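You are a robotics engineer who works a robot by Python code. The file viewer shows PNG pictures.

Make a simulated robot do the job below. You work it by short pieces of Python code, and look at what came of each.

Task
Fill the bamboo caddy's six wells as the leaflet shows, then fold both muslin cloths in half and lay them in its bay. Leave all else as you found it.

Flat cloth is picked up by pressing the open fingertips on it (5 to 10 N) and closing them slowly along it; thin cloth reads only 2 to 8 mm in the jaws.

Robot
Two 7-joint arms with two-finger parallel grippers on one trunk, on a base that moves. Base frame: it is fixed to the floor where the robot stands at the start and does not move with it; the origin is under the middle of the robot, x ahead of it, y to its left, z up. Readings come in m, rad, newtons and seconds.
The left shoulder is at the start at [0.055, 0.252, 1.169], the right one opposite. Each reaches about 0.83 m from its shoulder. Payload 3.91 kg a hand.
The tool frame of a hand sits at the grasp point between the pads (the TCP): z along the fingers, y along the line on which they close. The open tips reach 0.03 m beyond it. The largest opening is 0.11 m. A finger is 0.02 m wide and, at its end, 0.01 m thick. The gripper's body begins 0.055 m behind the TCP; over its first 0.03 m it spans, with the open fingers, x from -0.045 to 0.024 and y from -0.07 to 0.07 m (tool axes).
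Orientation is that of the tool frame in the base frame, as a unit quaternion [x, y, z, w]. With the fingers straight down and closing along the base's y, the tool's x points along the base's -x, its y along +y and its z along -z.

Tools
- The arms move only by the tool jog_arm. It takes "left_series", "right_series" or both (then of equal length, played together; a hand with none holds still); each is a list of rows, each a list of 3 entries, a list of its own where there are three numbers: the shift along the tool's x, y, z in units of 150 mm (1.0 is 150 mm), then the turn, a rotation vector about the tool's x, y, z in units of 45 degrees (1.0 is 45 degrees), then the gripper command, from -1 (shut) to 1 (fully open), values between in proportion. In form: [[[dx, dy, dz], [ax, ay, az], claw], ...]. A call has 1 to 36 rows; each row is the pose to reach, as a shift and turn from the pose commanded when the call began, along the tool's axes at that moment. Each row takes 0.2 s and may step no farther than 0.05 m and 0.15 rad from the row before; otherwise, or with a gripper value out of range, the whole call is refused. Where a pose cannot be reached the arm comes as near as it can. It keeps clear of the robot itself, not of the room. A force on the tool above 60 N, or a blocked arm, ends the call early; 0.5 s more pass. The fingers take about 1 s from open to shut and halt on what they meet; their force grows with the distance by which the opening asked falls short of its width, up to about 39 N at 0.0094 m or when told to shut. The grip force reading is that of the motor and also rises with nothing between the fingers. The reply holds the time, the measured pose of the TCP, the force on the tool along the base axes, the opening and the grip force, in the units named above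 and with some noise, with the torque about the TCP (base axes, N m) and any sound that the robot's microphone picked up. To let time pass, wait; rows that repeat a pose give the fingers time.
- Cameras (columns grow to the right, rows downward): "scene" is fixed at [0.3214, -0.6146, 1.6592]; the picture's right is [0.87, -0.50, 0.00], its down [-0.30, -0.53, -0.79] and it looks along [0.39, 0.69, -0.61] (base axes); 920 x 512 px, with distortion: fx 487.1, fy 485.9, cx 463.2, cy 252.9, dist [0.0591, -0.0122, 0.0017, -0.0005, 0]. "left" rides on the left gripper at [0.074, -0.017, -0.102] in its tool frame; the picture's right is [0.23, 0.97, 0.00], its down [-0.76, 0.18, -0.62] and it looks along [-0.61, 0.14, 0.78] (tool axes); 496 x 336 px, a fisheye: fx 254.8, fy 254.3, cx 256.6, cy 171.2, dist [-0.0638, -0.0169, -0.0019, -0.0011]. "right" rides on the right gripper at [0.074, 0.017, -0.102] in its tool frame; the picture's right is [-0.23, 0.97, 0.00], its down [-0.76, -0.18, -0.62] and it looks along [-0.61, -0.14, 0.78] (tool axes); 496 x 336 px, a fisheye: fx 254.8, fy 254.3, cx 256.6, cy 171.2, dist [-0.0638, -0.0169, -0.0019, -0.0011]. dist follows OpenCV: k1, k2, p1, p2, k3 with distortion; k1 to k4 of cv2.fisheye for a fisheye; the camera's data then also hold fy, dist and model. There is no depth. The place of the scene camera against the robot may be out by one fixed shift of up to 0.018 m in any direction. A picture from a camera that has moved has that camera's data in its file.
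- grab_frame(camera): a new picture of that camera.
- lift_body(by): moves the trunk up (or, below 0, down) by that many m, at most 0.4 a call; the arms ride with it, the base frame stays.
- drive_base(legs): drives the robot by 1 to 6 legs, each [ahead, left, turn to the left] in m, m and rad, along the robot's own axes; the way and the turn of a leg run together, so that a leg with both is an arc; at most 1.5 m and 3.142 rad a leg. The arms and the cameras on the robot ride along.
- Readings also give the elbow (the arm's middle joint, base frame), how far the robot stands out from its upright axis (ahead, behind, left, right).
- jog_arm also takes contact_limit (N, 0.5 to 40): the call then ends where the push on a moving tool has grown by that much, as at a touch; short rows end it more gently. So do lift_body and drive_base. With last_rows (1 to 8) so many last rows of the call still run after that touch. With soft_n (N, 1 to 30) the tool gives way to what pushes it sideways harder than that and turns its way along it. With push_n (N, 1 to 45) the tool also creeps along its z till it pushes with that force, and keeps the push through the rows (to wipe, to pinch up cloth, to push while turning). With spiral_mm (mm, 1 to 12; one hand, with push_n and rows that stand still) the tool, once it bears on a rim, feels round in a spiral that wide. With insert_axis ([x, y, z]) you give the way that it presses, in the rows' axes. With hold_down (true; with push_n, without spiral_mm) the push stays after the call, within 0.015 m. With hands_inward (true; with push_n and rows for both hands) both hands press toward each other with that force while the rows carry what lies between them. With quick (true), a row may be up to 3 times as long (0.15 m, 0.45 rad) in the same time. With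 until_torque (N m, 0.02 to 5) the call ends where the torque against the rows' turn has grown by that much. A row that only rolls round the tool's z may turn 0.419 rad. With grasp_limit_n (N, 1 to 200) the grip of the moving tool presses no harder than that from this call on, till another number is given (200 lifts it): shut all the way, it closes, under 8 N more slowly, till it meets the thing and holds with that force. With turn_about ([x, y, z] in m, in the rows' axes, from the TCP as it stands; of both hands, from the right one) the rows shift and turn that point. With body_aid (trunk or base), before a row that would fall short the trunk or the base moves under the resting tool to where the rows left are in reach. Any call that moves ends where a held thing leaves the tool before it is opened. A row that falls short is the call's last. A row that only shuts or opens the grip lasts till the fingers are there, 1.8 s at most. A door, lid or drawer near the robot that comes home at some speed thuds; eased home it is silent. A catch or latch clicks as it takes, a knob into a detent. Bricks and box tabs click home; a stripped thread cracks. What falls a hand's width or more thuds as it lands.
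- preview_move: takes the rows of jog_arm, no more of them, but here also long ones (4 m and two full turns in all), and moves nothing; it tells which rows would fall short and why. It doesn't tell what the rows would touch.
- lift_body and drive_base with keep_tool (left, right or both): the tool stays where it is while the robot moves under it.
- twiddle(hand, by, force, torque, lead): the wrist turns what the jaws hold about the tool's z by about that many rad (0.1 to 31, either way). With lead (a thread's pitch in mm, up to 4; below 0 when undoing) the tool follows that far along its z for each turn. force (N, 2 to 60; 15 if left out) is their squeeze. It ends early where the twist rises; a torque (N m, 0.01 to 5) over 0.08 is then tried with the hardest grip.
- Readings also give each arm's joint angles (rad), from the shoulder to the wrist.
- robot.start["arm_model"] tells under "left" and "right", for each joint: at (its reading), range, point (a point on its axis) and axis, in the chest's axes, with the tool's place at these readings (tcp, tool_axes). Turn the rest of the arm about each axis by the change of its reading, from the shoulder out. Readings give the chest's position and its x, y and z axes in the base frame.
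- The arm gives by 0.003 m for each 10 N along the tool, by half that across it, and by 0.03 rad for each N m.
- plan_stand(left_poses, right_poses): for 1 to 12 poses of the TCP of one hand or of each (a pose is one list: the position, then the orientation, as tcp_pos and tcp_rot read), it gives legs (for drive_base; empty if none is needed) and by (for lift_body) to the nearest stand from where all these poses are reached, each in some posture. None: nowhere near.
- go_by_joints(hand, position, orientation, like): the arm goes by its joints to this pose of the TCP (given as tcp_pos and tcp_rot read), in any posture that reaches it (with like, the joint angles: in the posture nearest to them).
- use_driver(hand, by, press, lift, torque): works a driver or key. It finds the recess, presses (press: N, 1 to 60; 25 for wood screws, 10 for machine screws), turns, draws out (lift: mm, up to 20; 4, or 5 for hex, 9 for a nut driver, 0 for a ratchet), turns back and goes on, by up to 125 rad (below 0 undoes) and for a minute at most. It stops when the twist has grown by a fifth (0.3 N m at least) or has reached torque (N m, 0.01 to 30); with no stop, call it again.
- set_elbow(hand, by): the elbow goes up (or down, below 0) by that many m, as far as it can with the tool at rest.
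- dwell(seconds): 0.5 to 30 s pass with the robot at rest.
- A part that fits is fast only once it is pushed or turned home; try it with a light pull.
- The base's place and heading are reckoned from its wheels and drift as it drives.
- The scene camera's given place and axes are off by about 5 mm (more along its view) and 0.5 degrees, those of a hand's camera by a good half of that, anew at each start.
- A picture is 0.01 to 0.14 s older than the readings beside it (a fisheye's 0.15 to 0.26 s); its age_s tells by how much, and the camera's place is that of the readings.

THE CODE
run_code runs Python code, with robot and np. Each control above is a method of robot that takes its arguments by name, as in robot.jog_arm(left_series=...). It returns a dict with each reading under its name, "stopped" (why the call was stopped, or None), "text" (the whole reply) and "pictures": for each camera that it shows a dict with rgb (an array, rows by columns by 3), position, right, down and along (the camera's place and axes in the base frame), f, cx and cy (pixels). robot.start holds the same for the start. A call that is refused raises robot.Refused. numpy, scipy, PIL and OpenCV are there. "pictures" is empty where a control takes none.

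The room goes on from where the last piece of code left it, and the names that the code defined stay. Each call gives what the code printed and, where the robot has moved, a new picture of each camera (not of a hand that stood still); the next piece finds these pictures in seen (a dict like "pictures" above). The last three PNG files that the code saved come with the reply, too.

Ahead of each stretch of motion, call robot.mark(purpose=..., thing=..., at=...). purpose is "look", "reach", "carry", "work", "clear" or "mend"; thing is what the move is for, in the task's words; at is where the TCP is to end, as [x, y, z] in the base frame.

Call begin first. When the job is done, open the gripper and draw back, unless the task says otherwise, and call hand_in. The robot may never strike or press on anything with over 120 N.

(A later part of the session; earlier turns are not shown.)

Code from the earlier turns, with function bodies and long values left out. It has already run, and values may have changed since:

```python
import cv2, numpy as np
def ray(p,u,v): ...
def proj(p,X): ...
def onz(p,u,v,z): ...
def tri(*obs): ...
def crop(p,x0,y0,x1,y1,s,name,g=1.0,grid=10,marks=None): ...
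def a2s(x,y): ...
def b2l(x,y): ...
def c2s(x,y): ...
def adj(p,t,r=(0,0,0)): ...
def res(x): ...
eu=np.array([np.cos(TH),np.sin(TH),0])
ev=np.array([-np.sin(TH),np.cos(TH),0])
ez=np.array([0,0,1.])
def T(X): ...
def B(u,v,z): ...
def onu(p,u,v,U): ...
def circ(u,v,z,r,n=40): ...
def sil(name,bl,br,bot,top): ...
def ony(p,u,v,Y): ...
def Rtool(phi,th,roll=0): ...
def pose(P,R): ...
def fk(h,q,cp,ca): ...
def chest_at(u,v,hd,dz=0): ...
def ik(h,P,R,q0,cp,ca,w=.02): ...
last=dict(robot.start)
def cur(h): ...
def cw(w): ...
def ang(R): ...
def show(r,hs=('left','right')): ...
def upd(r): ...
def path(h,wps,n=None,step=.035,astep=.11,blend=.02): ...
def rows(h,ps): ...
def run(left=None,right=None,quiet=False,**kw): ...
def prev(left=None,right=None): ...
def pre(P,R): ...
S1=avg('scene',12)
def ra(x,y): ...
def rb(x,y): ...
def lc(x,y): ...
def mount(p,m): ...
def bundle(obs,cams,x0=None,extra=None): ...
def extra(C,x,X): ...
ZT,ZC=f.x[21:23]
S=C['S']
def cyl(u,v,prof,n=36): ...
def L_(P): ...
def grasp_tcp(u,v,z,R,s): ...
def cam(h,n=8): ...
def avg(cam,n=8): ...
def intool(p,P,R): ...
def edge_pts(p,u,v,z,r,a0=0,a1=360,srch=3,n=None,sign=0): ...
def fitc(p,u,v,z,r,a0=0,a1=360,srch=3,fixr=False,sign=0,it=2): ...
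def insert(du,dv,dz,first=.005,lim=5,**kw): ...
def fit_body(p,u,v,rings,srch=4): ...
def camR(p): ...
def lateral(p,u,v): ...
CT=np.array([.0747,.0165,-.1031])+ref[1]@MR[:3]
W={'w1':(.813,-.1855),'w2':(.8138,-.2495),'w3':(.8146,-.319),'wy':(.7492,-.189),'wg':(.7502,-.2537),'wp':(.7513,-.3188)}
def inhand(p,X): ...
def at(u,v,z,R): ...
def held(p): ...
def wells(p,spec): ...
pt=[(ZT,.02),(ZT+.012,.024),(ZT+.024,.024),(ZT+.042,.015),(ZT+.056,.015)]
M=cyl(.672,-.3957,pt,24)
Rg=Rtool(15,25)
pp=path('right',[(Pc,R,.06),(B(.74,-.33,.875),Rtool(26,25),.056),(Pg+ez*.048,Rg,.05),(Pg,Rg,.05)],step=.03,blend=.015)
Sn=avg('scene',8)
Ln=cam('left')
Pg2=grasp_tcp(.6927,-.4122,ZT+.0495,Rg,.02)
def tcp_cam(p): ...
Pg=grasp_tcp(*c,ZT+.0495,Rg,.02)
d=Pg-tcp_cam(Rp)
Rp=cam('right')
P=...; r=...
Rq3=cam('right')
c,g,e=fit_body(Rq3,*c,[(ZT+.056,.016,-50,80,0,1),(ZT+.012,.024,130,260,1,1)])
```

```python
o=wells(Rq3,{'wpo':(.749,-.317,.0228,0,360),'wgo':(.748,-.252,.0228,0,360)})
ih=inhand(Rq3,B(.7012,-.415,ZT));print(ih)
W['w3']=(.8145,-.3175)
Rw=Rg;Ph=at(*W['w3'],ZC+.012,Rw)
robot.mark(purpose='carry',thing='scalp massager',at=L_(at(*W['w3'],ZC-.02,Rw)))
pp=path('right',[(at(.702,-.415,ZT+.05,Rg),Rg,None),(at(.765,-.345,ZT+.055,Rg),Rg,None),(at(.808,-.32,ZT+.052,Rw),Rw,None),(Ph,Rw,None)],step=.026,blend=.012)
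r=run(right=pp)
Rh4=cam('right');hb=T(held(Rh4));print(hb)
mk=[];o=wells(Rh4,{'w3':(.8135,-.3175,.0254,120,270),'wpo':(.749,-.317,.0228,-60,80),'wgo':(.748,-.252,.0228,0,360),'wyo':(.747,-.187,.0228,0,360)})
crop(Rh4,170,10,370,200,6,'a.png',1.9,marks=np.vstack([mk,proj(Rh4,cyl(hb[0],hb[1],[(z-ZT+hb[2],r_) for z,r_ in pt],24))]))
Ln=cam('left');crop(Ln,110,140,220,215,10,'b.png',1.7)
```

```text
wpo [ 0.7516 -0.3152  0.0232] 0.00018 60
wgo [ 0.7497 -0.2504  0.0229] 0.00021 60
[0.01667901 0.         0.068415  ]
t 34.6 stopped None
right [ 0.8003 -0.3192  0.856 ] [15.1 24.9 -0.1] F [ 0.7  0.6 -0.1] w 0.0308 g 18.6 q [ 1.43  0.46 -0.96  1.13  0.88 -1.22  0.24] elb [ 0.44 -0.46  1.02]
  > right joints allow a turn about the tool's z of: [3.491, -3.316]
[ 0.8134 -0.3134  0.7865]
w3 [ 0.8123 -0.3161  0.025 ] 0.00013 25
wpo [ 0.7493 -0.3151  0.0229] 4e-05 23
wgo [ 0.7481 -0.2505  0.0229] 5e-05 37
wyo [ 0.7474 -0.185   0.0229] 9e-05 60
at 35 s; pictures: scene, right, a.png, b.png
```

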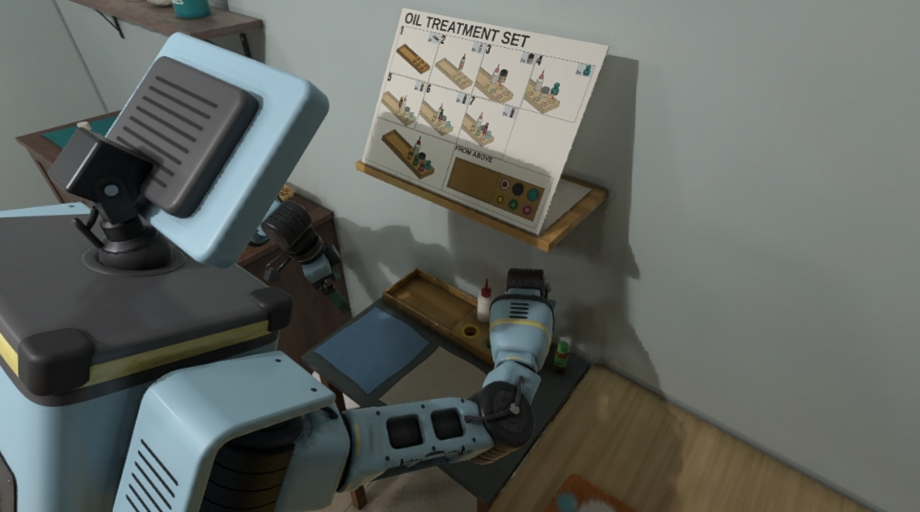

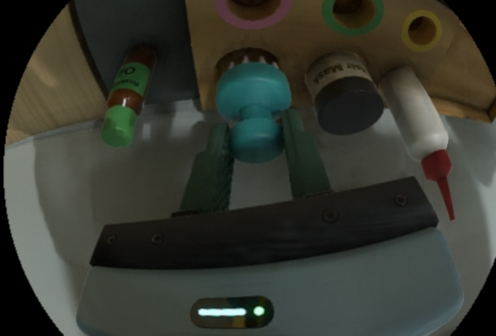

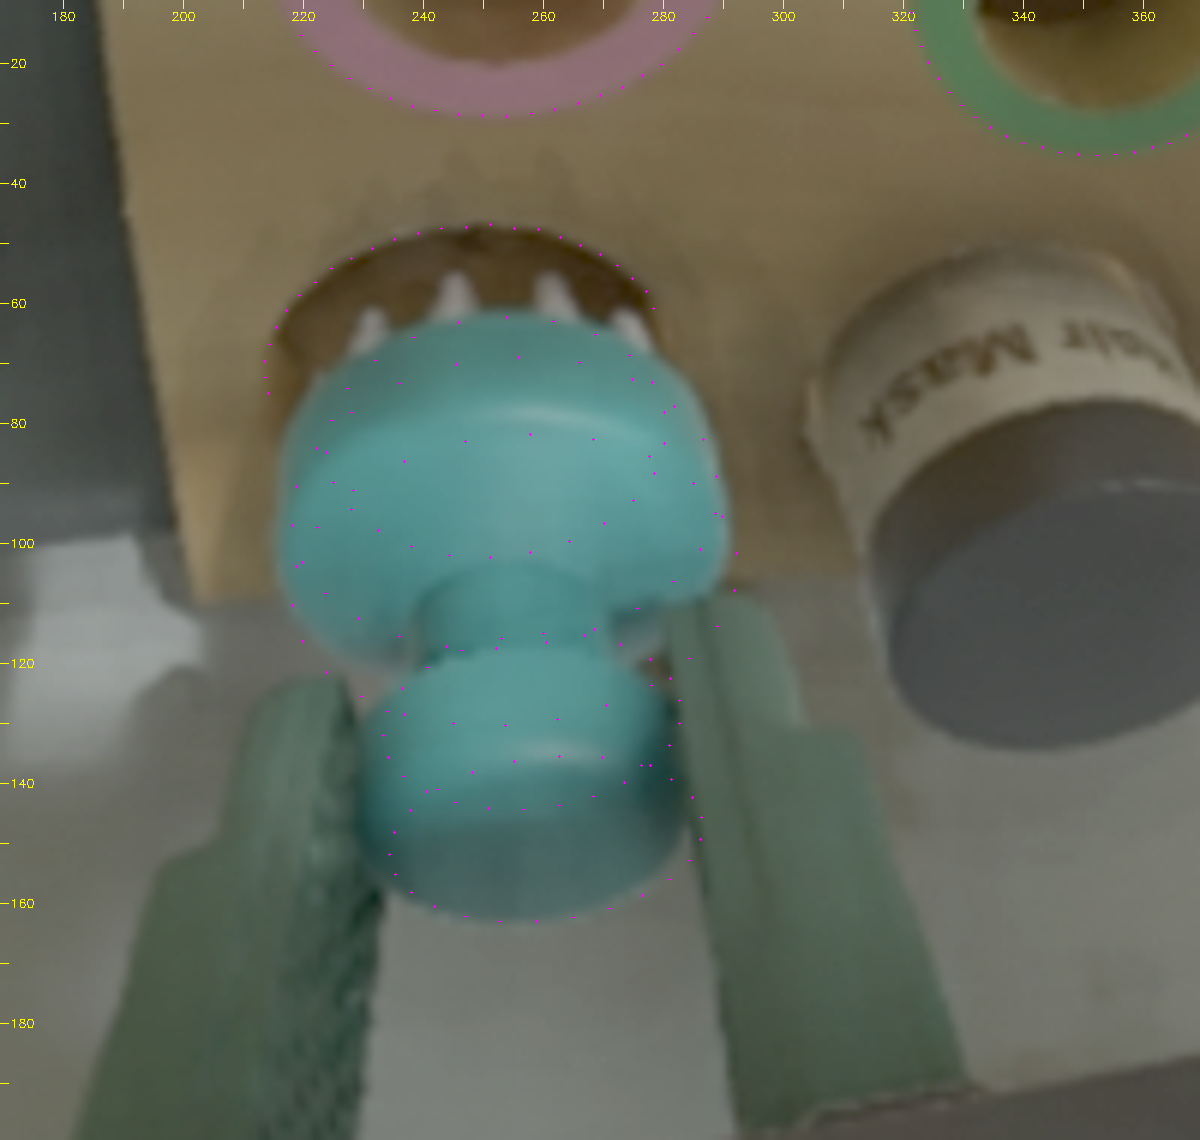

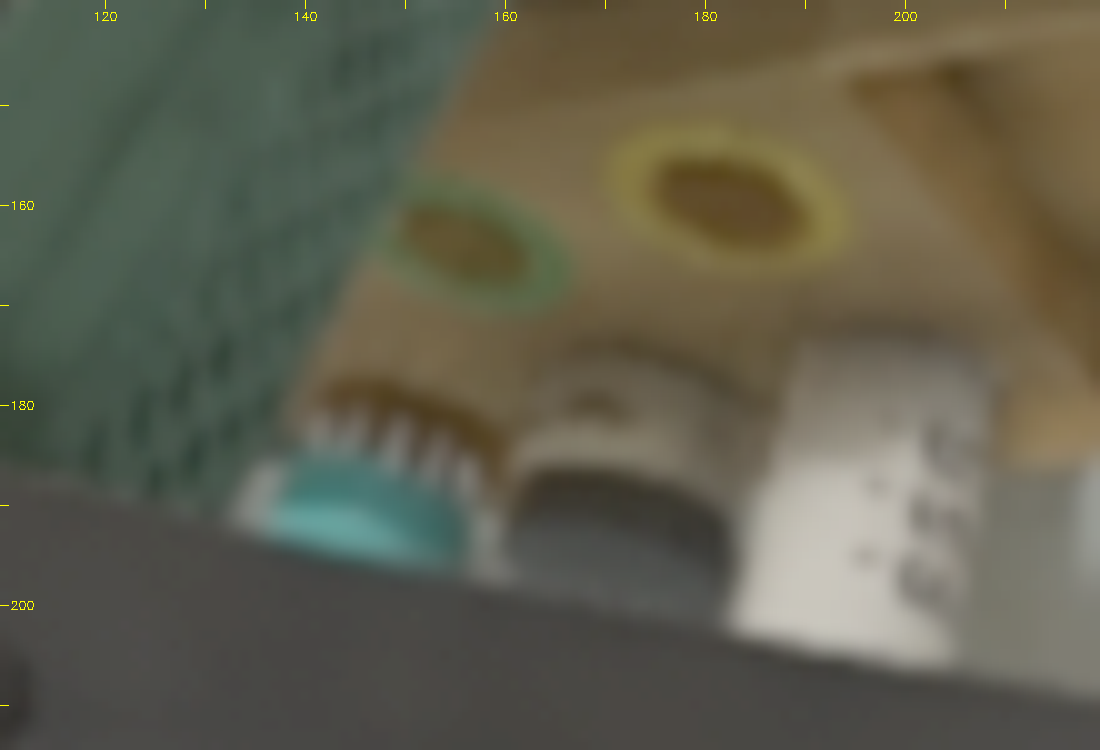

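```python
for zb in(.7845,.7865,.7885):
    c,e,s=fitc(Rh4,.812,-.315,zb+.0076,.0239,125,275,srch=6,fixr=True,it=3);c2,e2,s2=fitc(Rh4,.813,-.315,zb+.056,.0157,-50,80,srch=5,fixr=True)
    c3,e3,s3=fitc(Rh4,*c[:2],zb+.0076,.0239,125,275,srch=3)
    print(zb,'ring',c.round(4),round(s,5),'free',c3.round(4),'knob',c2.round(4))
# side silhouettes of the body: tangent rays
def tang(p,l,r_,rad):
    o,d1=ray(p,*l);_,d2=ray(p,*r_);a=np.arctan2(d1@ev,d1@eu);b=np.arctan2(d2@ev,d2@eu);D=rad/np.sin(abs(a-b)/2);m=(a+b)/2
    return (T(o)[:2]+D*np.array([np.cos(m),np.sin(m)])).round(4)
for rad in(.0235,.024,.0245): print(rad,tang(Rh4,(215.7,88),(288.2,85),rad))
tips=[(231.5,60.7),(245.3,54.7),(260.8,54.7),(273.5,61)]
for z in(.7845,.7865,.7885):
    Q=np.array([T(onz(Rh4,*t,z))[:2] for t in tips]);print(z,Q.round(4).tolist(),np.linalg.norm(np.diff(Q,axis=0),axis=1).round(4))
crop(Ln,125,165,175,205,20,'b.png',1.7,marks=proj(Ln,np.vstack([circ(.8128,-.316,ZC,.0254),circ(.811,-.3145,.7865+.0076,.0239)])))
```

```text
0.7845 ring [ 0.8121 -0.3149  0.0239] 0.0002 free [ 0.8131 -0.3142  0.0249] knob [ 0.8159 -0.3152  0.0157]
0.7865 ring [ 0.8105 -0.3149  0.0239] 0.00014 free [ 0.8111 -0.3145  0.0245] knob [ 0.8123 -0.3159  0.0157]
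0.7885 ring [ 0.8089 -0.3148  0.0239] 0.00011 free [ 0.8091 -0.3147  0.0241] knob [ 0.8086 -0.3165  0.0157]
0.0235 [ 0.8064 -0.3151]
0.024 [ 0.8089 -0.3148]
0.0245 [ 0.8114 -0.3145]
0.7845 [[0.7929, -0.3279], [0.7882, -0.319], [0.7883, -0.309], [0.7938, -0.3002]] [0.0101 0.01   0.0104]
0.7865 [[0.7914, -0.3279], [0.7867, -0.3192], [0.7869, -0.3093], [0.7922, -0.3006]] [0.0099 0.0099 0.0102]
0.7885 [[0.7899, -0.3279], [0.7852, -0.3193], [0.7854, -0.3097], [0.7907, -0.3011]] [0.0098 0.0096 0.0101]
at 35 s; pictures: b.png
```

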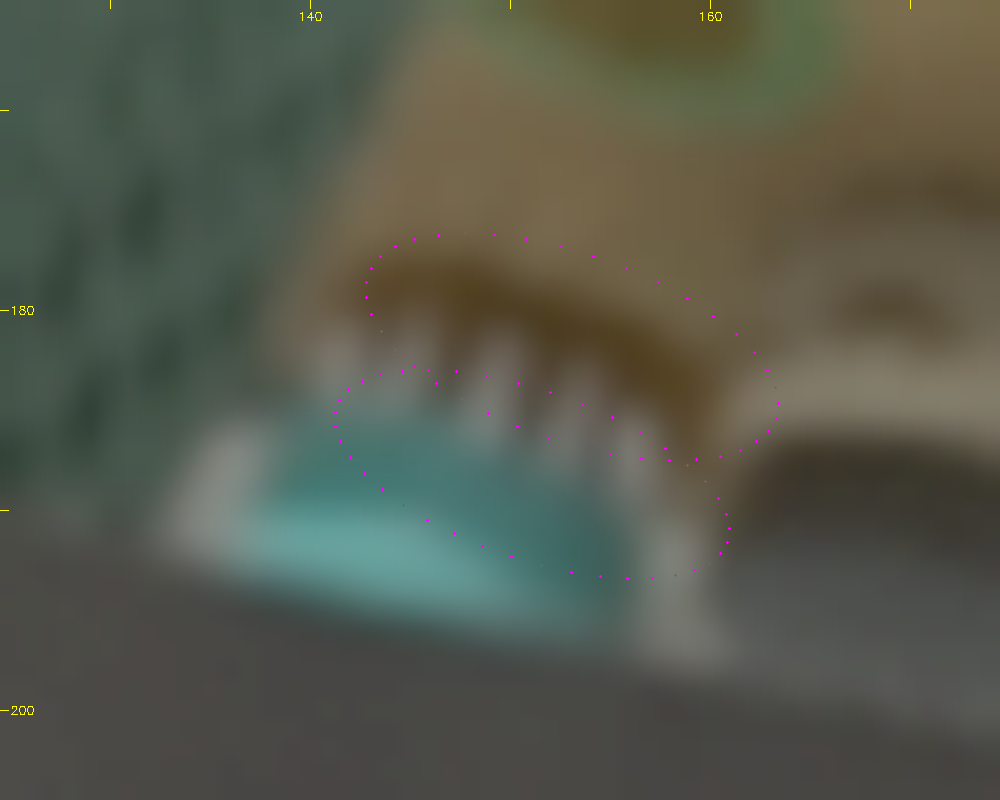

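```python
r=insert(.0045,-.001,.034,first=.004,lim=4)
Ri=cam('right');print(T(held(Ri)));crop(Ri,170,10,370,200,5,'a.png',1.9)
```

```text
t 36.4 stopped stopped in row 6 (right hand): the force on the tool changed by as much as was asked; the commanded pose now lies on the row's line, as far along as the tool got
right [ 0.8052 -0.3209  0.8365] [15.1 24.9 -0.1] F [-0.7  0.3 -0.1] w 0.0308 g 18.0 q [ 1.41  0.43 -0.96  1.06  0.87 -1.17  0.22] elb [ 0.44 -0.46  1.02]
  > right joints allow a turn about the tool's z of: [3.491, -3.316]
  > stopped in row 6 (right hand): the force on the tool changed by as much as was asked; the commanded pose now lies on the row's line, as far along as the tool got
sank 0.0195
[ 0.8176 -0.3159  0.767 ]
at 36 s; pictures: scene, right, a.png
```

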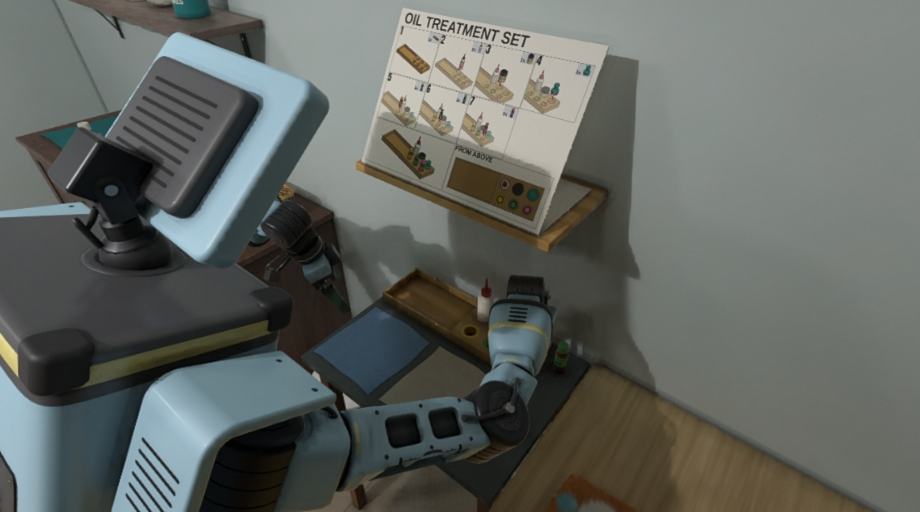

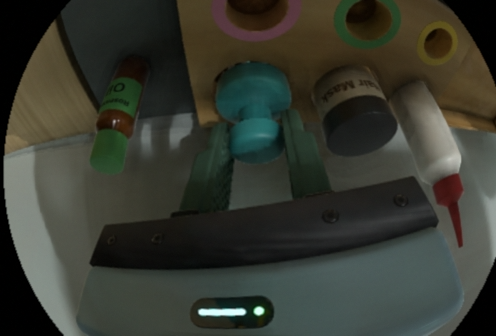

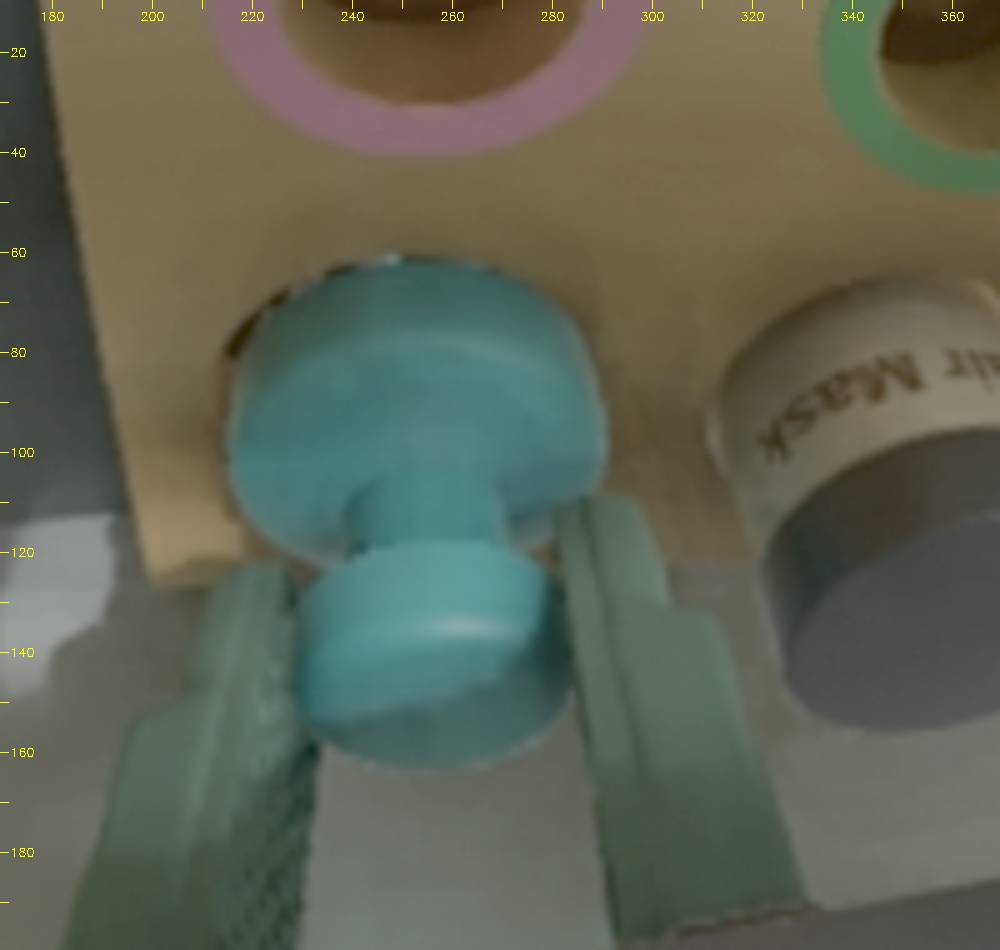

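```python
mk=[];o=wells(Ri,{'wpo':(.749,-.316,.0228,-60,80),'wgo':(.748,-.251,.0228,-60,80),'wyo':(.747,-.186,.0228,0,360)})
c,e,s=fitc(Ri,.8128,-.316,ZC,.0254,205,285,srch=2,fixr=True);print('well',c.round(4),s);mk+=list(e)
for z in(ZC,ZC+.002):
    c,e,s=fitc(Ri,.8125,-.315,z,.0239,125,265,srch=2,fixr=True);print('body',c.round(4),s)
for rad in(.0235,.024,.0245): print(rad,tang(Ri,(215.7,88),(288.2,85),rad))
crop(Ri,200,45,305,130,12,'a.png',1.9,marks=np.vstack([mk,proj(Ri,circ(o['wpo'][0]+.0634,o['wpo'][1]-.0008,ZC,.0254,60))]))
```

```text
wpo [ 0.7505 -0.3176  0.0231] 4e-05 23
wgo [ 0.7493 -0.252   0.0232] 4e-05 23
wyo [ 0.7487 -0.1853  0.0233] 9e-05 60
well [ 0.8128 -0.3158  0.0254] 0.00015426738947899726
body [ 0.8128 -0.3171  0.0239] 0.0001120922054973477
body [ 0.812  -0.3168  0.0239] 0.00011884742713755628
0.0235 [ 0.8107 -0.3175]
0.024 [ 0.8132 -0.3172]
0.0245 [ 0.8157 -0.3169]
at 36 s; pictures: a.png
```

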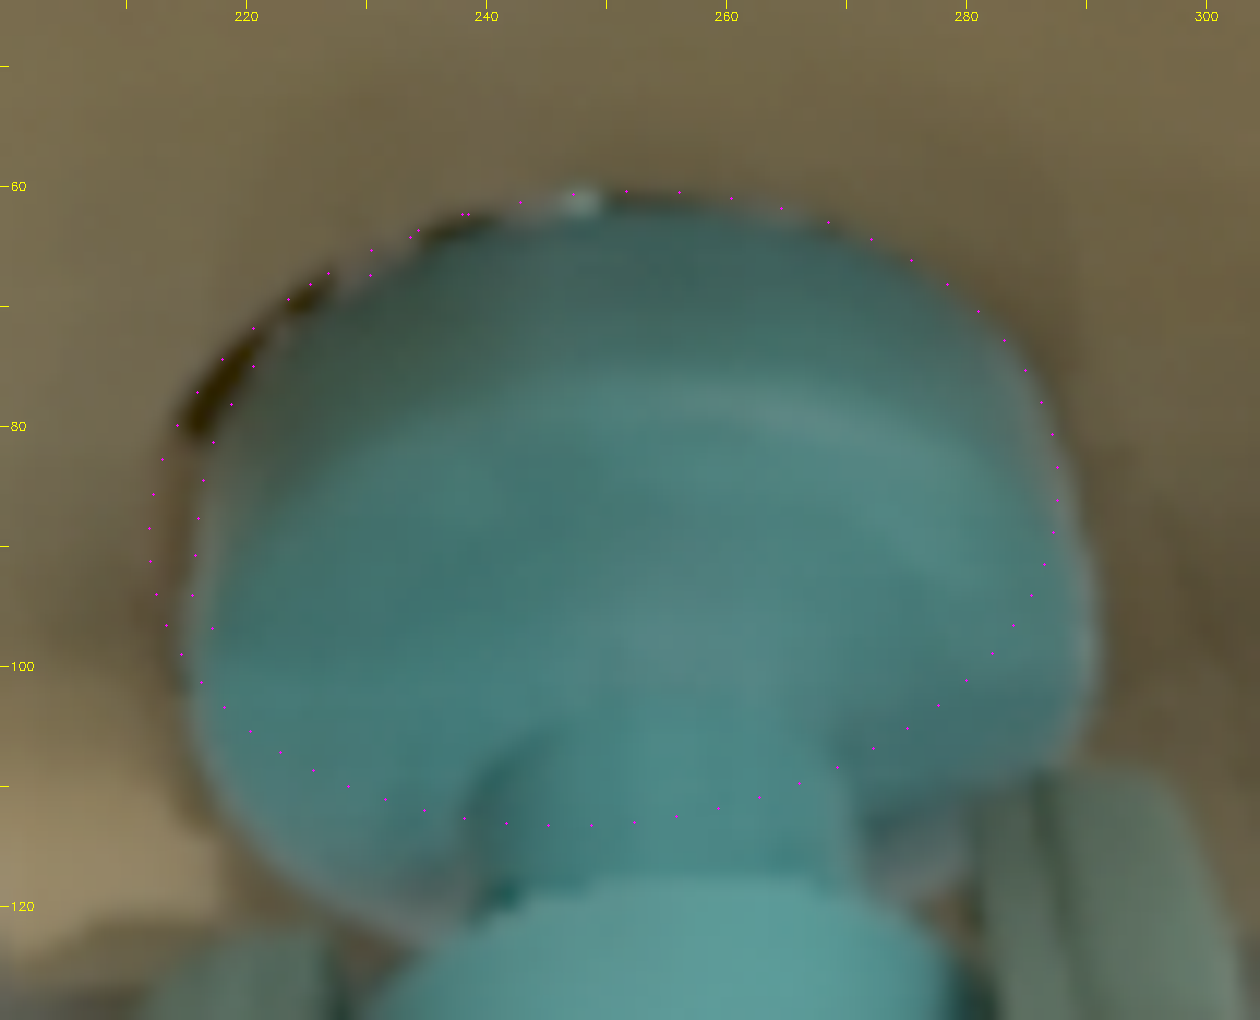

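```python
r=insert(.0007,-.0014,.015,first=0.0,lim=4)
Ri=cam('right');print(T(held(Ri)));crop(Ri,170,10,370,200,5,'a.png',1.9)
```

```text
t 37.8 stopped stopped in row 4 (right hand): the force on the tool changed by as much as was asked; the commanded pose now lies on the row's line, as far along as the tool got
right [ 0.8051 -0.3226  0.8273] [15.1 24.9 -0.1] F [ 0.8  0.2 -0.8] w 0.0308 g 17.9 q [ 1.4   0.42 -0.96  1.04  0.86 -1.15  0.2 ] elb [ 0.44 -0.46  1.01]
  > right joints allow a turn about the tool's z of: [3.665, -3.316]
  > stopped in row 4 (right hand): the force on the tool changed by as much as was asked; the commanded pose now lies on the row's line, as far along as the tool got
sank 0.0092
[ 0.8189 -0.3158  0.7566]
at 38 s; pictures: scene, right, a.png
```

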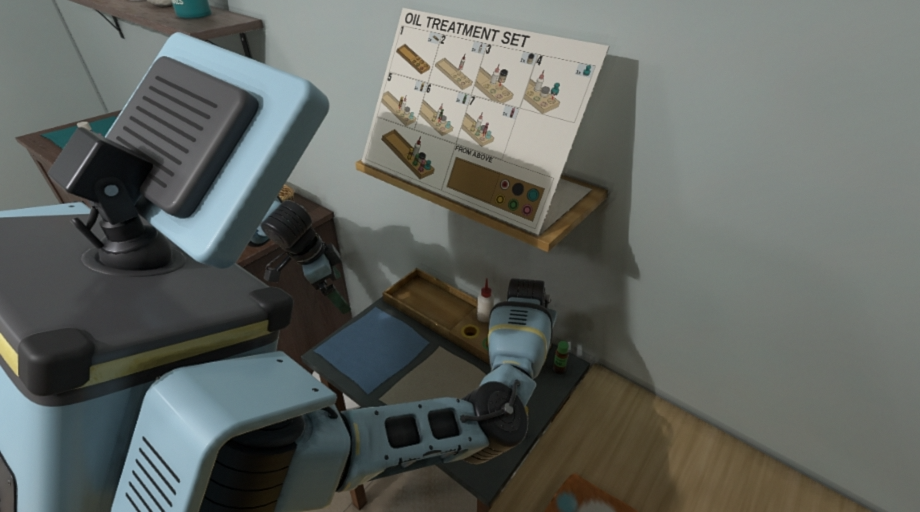

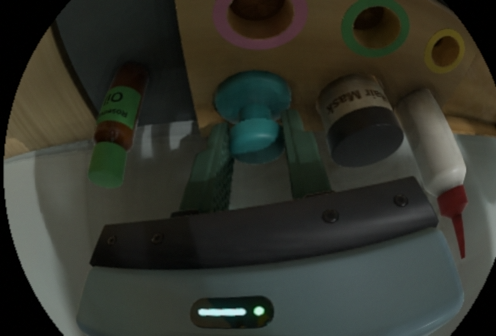

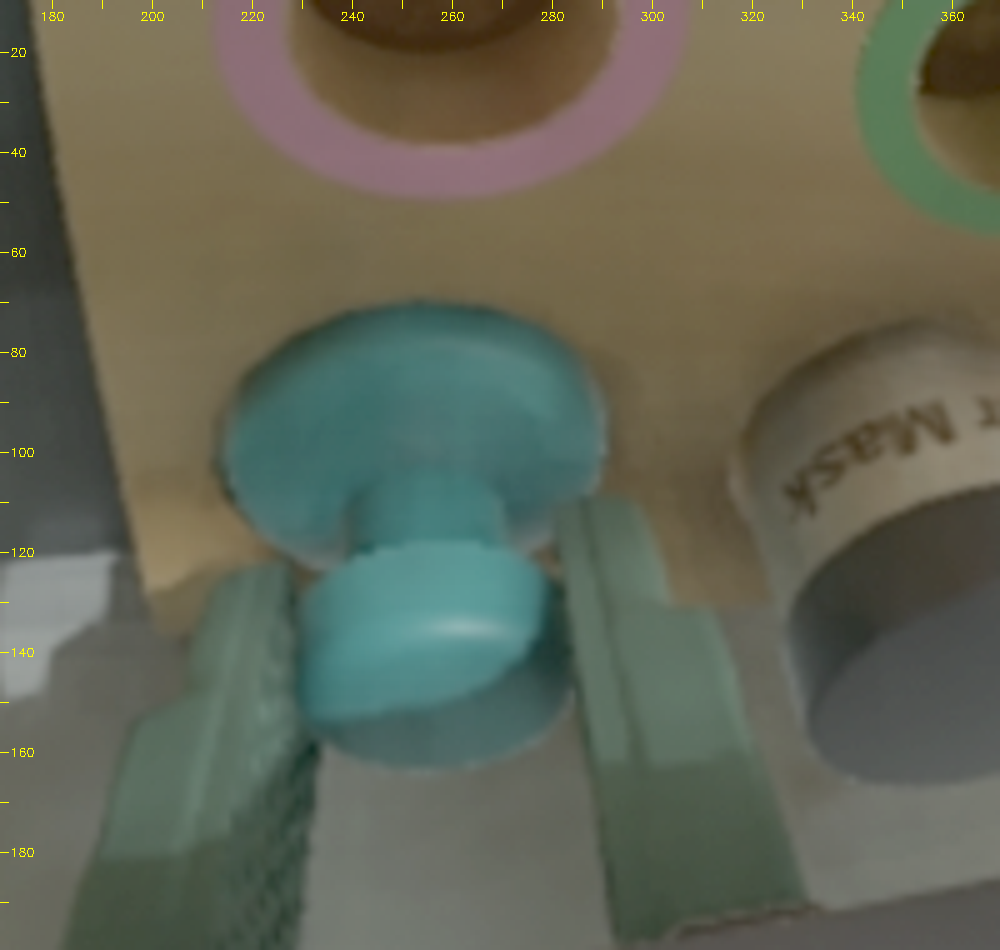

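```python
pv=[(ZT+.001,.0138),(ZT+.055,.0138),(ZT+.062,.0112),(ZT+.080,.0112)]
crop(Ri,70,50,170,200,7,'a.png',1.9,marks=proj(Ri,cyl(.8085,-.4045,pv,24)))
crop(Rh4,80,30,180,160,7,'b.png',1.9,marks=proj(Rh4,cyl(.8085,-.4045,pv,24)))
crop(S1,485,390,540,445,14,'c.png',1.7,marks=proj(S,np.vstack([cyl(.6095,-.4256,pv,24),cyl(.5903,-.3835,pv,24)])))
```

```text
at 38 s; pictures: a.png, b.png, c.png
```

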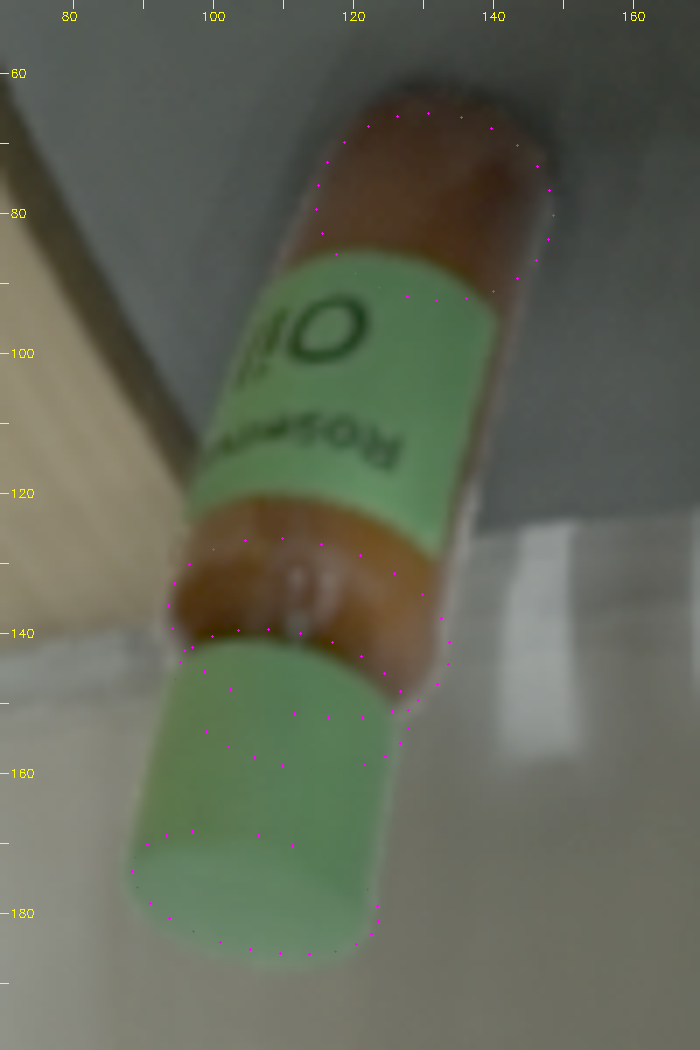

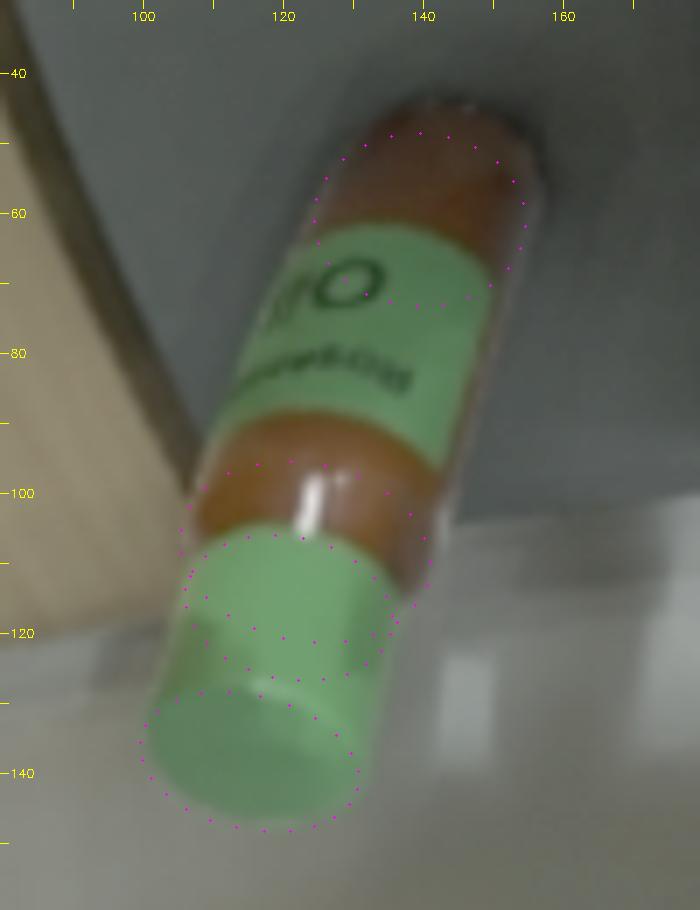

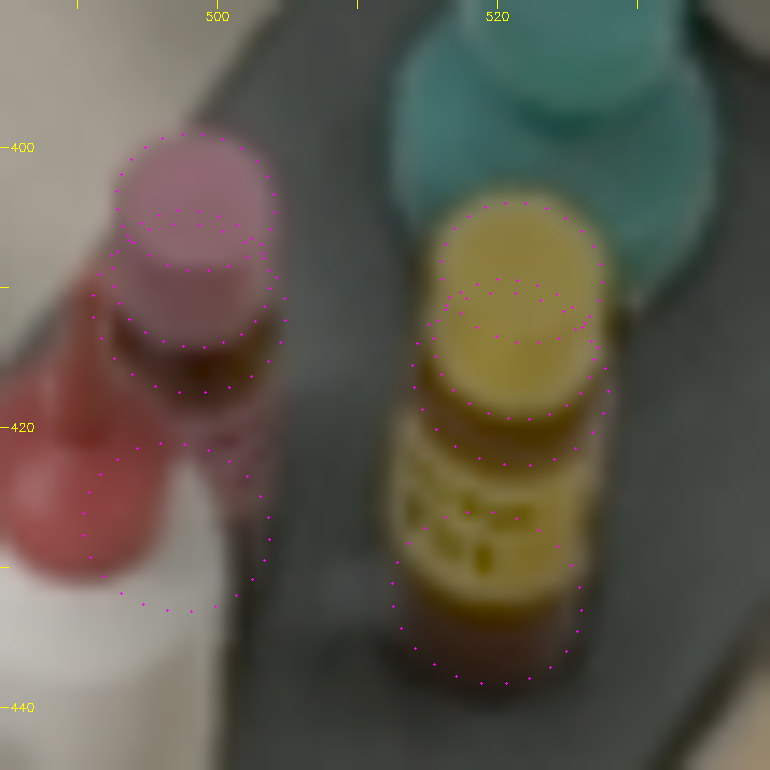

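```python
P,R=cur('right');Pc=P-R.apply([0,0,.04])
robot.mark(purpose='clear',thing='scalp massager',at=L_(Pc))
r=run(right=[(P,R,cw(.046))],quiet=True)
Rg=Rtool(-40,25);Pg=grasp_tcp(.6095,-.4245,ZT+.072,Rg,.02)
robot.mark(purpose='reach',thing='yellow vial',at=L_(Pg))
pp=path('right',[(Pc+ez*.01,R,.046),(Pg+ez*.05+eu*.03,Rtool(-33,25),.046),(Pg+ez*.035,Rg,.046)],step=.03,blend=.015)
prev(right=pp);r=run(right=pp)
Rp=cam('right')
def fitvial(p,u,v,zb=None,base=True):
    zb=ZT if zb is None else zb
    ph=np.degrees(np.arctan2(v-T(p['position'])[1],u-T(p['position'])[0]))
    rings=[(zb+.080,.0113,ph-80,ph+80,0,1)]+([(zb+.001,.014,ph+110,ph+250,0,0)] if base else [])
    return fit_body(p,u,v,rings)
c,g,e=fitvial(Rp,.6095,-.4245,base=False);print(c,g,lateral(Rp,*c))
crop(Rp,170,0,370,200,5,'a.png',1.9,marks=np.vstack([e,proj(Rp,cyl(*c,pv,16))]))
```

```text
every row is in reach
t 41.6 stopped None
right [ 0.6062 -0.4182  0.8746] [-39.8  25.1  -0.2] F [ 0.  -0.4 -0.8] w 0.0455 g 0.1 q [ 1.04  0.86 -0.78  2.    0.61 -1.76  1.46] elb [ 0.32 -0.58  1.  ]
  > right joints allow a turn about the tool's z of: [2.793, -4.887]
[ 0.60762127 -0.42845147] [(np.float64(0.8296), np.float64(0.011))] -0.007253030375674287
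at 42 s; pictures: scene, right, a.png
```

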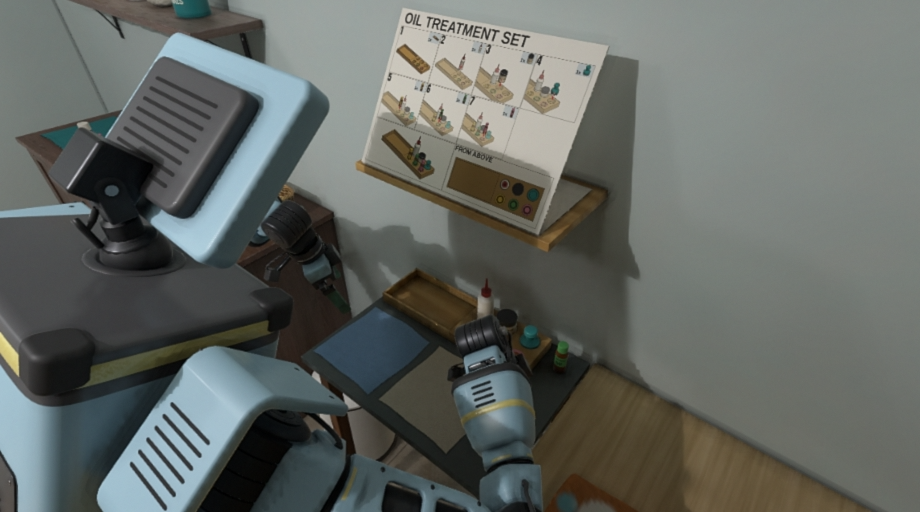

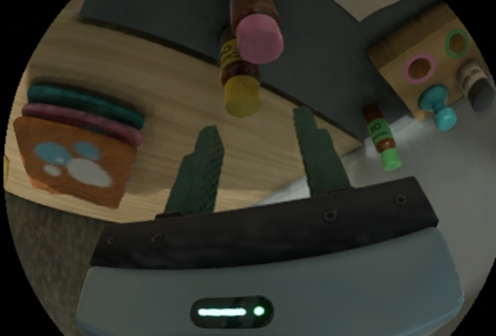

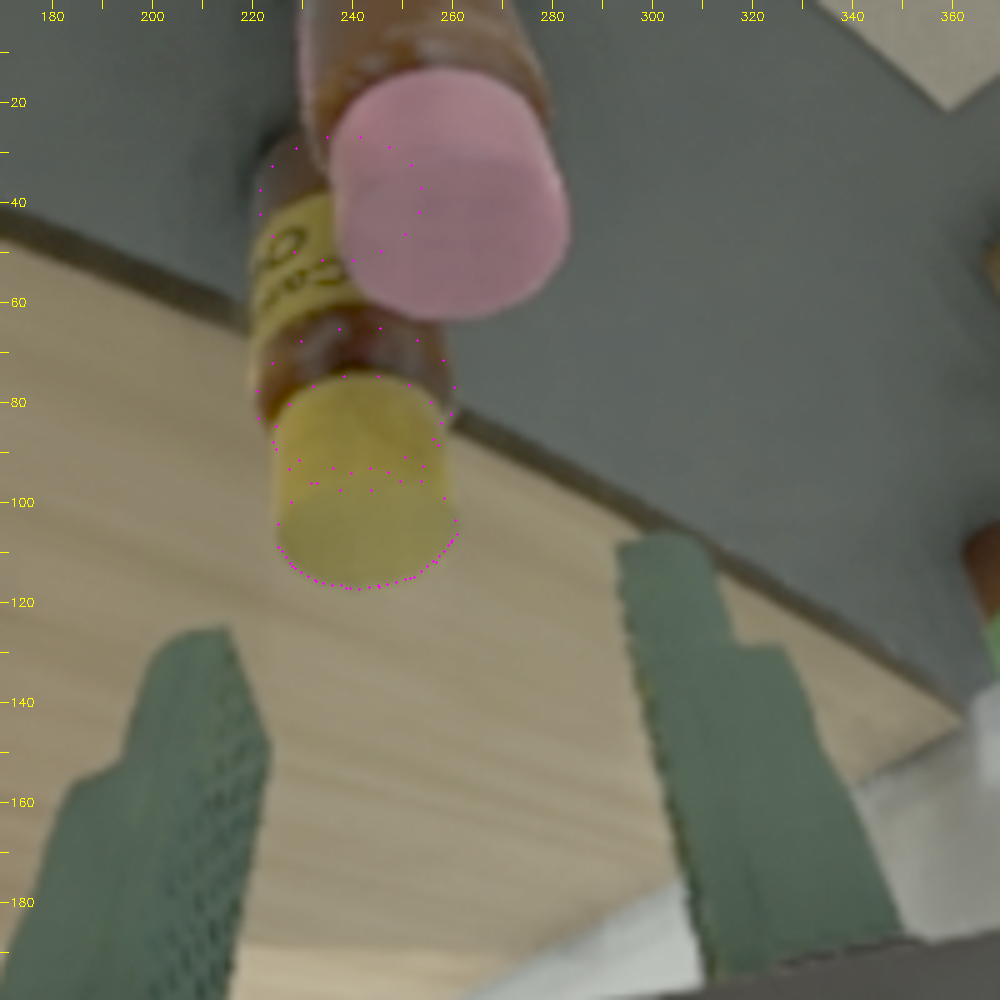

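```python
print(T(onz(Rp,359,21.5,ZT)),T(tcp_cam(Rp)))
P,R=cur('right');Pg=grasp_tcp(*c,ZT+.072,Rg,.02)+Rg.apply([0,.001,0]);d=Pg-tcp_cam(Rp);print(T(d))
r=run(right=path('right',[(P+d*[1,1,.3],Rg,.046),(P+d,Rg,.042)],step=.015,blend=.005))
Rp=cam('right')
c,g,e=fitvial(Rp,*c,base=False);print(c,g,lateral(Rp,*c),inhand(Rp,B(*c,ZT+.072)))
crop(Rp,170,30,370,220,5,'a.png',1.9,marks=np.vstack([e,proj(Rp,cyl(*c,pv,16))]))
```

```text
[ 0.6759 -0.3433  0.7496] [ 0.6061 -0.4179  0.8736]
[-0.0043 -0.0043 -0.0338]
t 42.8 stopped None
right [ 0.5996 -0.4233  0.8419] [-40.   25.    0.1] F [-0.4  0.1  0.4] w 0.0427 g 0.0 q [ 0.99  0.87 -0.82  1.98  0.57 -1.67  1.48] elb [ 0.31 -0.58  0.99]
  > right joints allow a turn about the tool's z of: [2.618, -4.887]
[ 0.61261832 -0.42857757] [(np.float64(0.8296), np.float64(0.0109))] 0.0024083339704549234 [-0.00429971  0.          0.02362367]
at 43 s; pictures: scene, right, a.png
```

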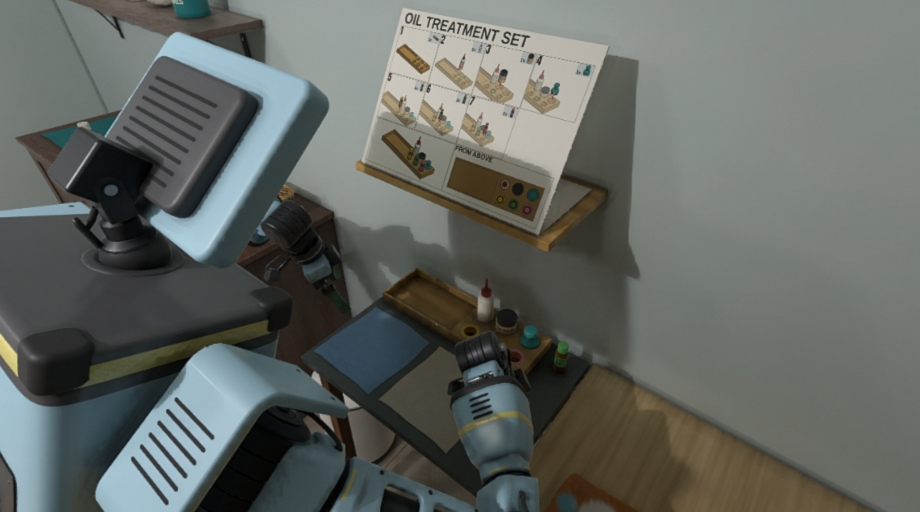

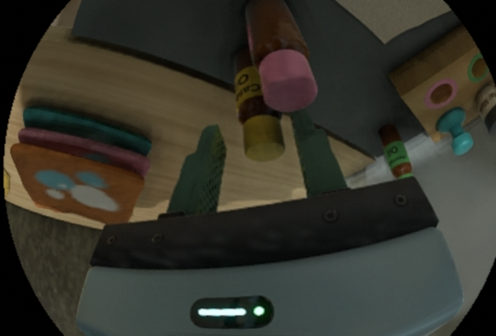

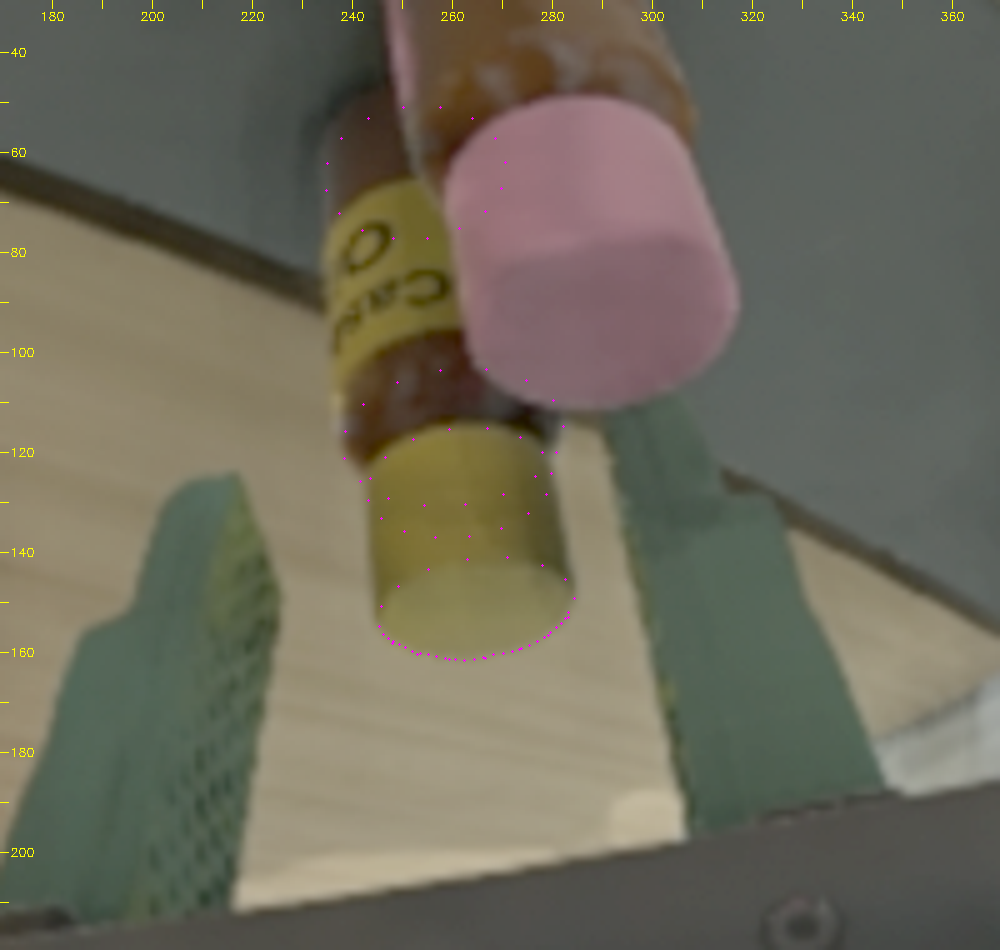

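```python
P,R=cur('right');P1=P+R.apply([0,.003,0])+Rtool(-40,90).apply([0,0,.001])-ez*.001
r=run(right=[(P1,R,cw(.036)),(P1,R,-1.)],grasp_limit_n=16)
Rq=cam('right')
c,g,e=fitvial(Rq,.611,-.427,base=False);print(c,g,lateral(Rq,*c),inhand(Rq,B(*c,ZT+.072)))
crop(Rq,170,30,370,220,5,'a.png',1.9,marks=np.vstack([e,proj(Rq,cyl(*c,pv,16))]))
```

```text
t 44.6 stopped None
right [ 0.6011 -0.4193  0.8422] [-40.   25.    0.1] F [-1.7 -0.2  3.6] w 0.0219 g 14.3 q [ 1.    0.86 -0.82  1.97  0.57 -1.68  1.48] elb [ 0.32 -0.58  0.99]
  > right joints allow a turn about the tool's z of: [2.618, -4.887]
[ 0.61492215 -0.43121493] [(np.float64(0.8296), np.float64(0.0104))] -0.001538091943917838 [-0.00628681  0.          0.02496633]
at 45 s; pictures: scene, right, a.png
```

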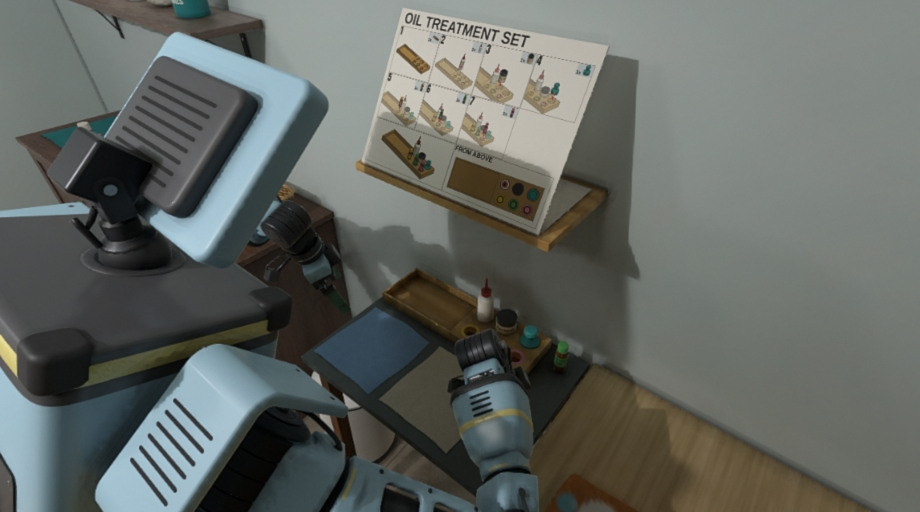

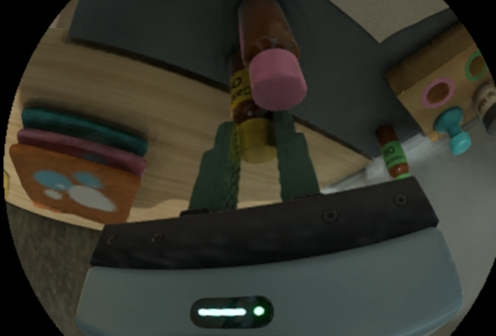

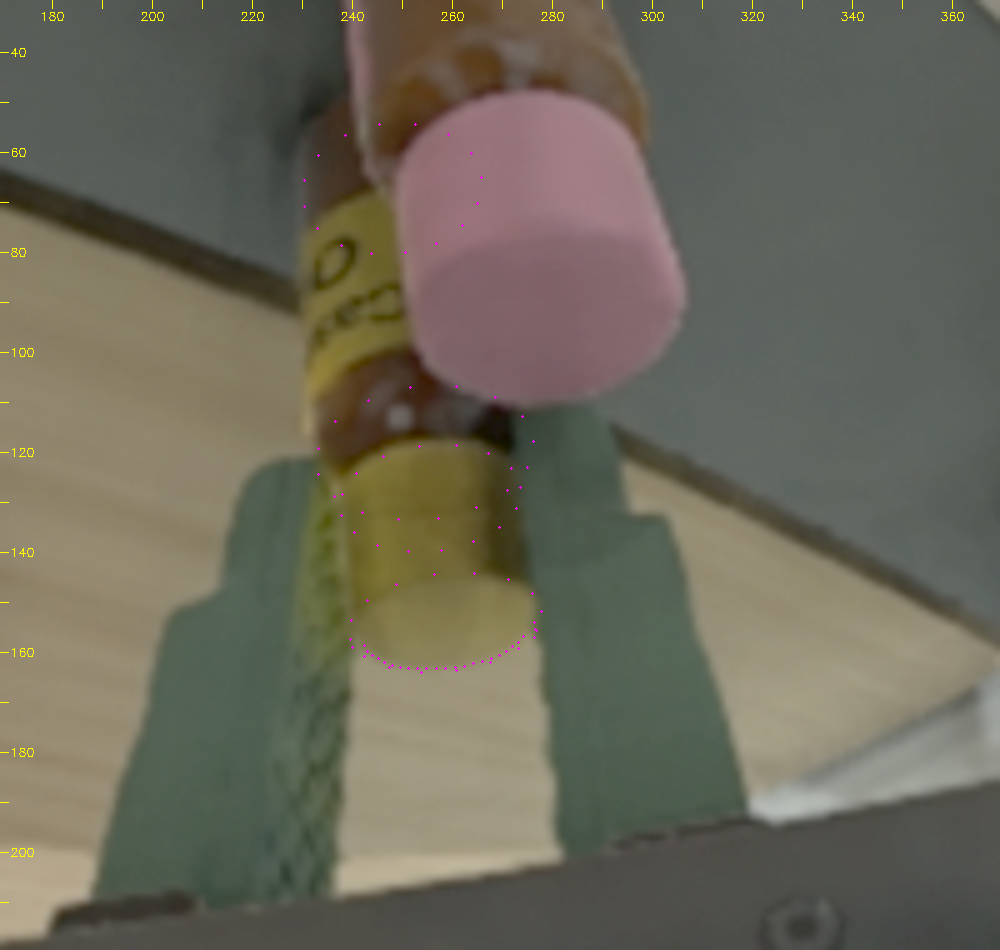

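```python
ih=inhand(Rq,B(.6128,-.4293,ZT));print(ih)
W.update({'wy':(.7475,-.188),'wg':(.7485,-.253),'wp':(.7497,-.318)})
Rw=Rtool(0,25);Ph=at(*W['wy'],ZC+.011,Rw)
robot.mark(purpose='carry',thing='yellow vial',at=L_(at(*W['wy'],ZC-.02,Rw)))
pp=path('right',[(at(.616,-.431,ZT+.04,Rg),Rg,None),(at(.675,-.415,ZT+.055,Rtool(-30,25)),Rtool(-30,25),None),(at(.72,-.27,ZT+.055,Rtool(-8,25)),Rtool(-8,25),None),(at(.743,-.193,ZT+.052,Rw),Rw,None),(Ph,Rw,None)],step=.03,blend=.012)
prev(right=pp);r=run(right=pp)
Rh=cam('right');hb=T(held(Rh));print(hb)
mk=[];o=wells(Rh,{'wyo':(*W['wy'],.0228,60,300),'wy':(*W['wy'],.0157,110,250),'wgo':(*W['wg'],.0228,0,360),'wpo':(*W['wp'],.0228,0,360)})
crop(Rh,170,0,370,190,6,'a.png',1.9,marks=np.vstack([mk,proj(Rh,cyl(hb[0],hb[1],[(z-ZT+hb[2],r_) for z,r_ in pv],16))]))
Ln=cam('left');crop(Ln,140,135,220,215,12,'b.png',1.7,marks=proj(Ln,np.vstack([circ(*o['wyo'][:2],ZC,.0228,24),cyl(hb[0],hb[1],[(z-ZT+hb[2],r_) for z,r_ in pv],16)])))
```

```text
[0.0268784  0.         0.08893678]
every row is in reach
t 48.0 stopped None
right [ 0.7365 -0.1901  0.8778] [-0.1 25.2 -0. ] F [-0.1 -0.4 -0.8] w 0.0219 g 14.0 q [ 1.39  0.29 -1.02  1.42  0.61 -1.5   0.88] elb [ 0.45 -0.41  1.  ]
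  > right joints allow a turn about the tool's z of: [2.793, -4.189]
[ 0.7493 -0.1869  0.7859]
wyo [ 0.7487 -0.1875  0.0229] 0.0001 40
wy [ 0.7484 -0.1874  0.0157] 7e-05 23
wgo [ 0.7494 -0.2525  0.0228] 7e-05 60
wpo [ 0.7506 -0.3177  0.0229] 0.00018 60
at 48 s; pictures: scene, right, a.png, b.png
```

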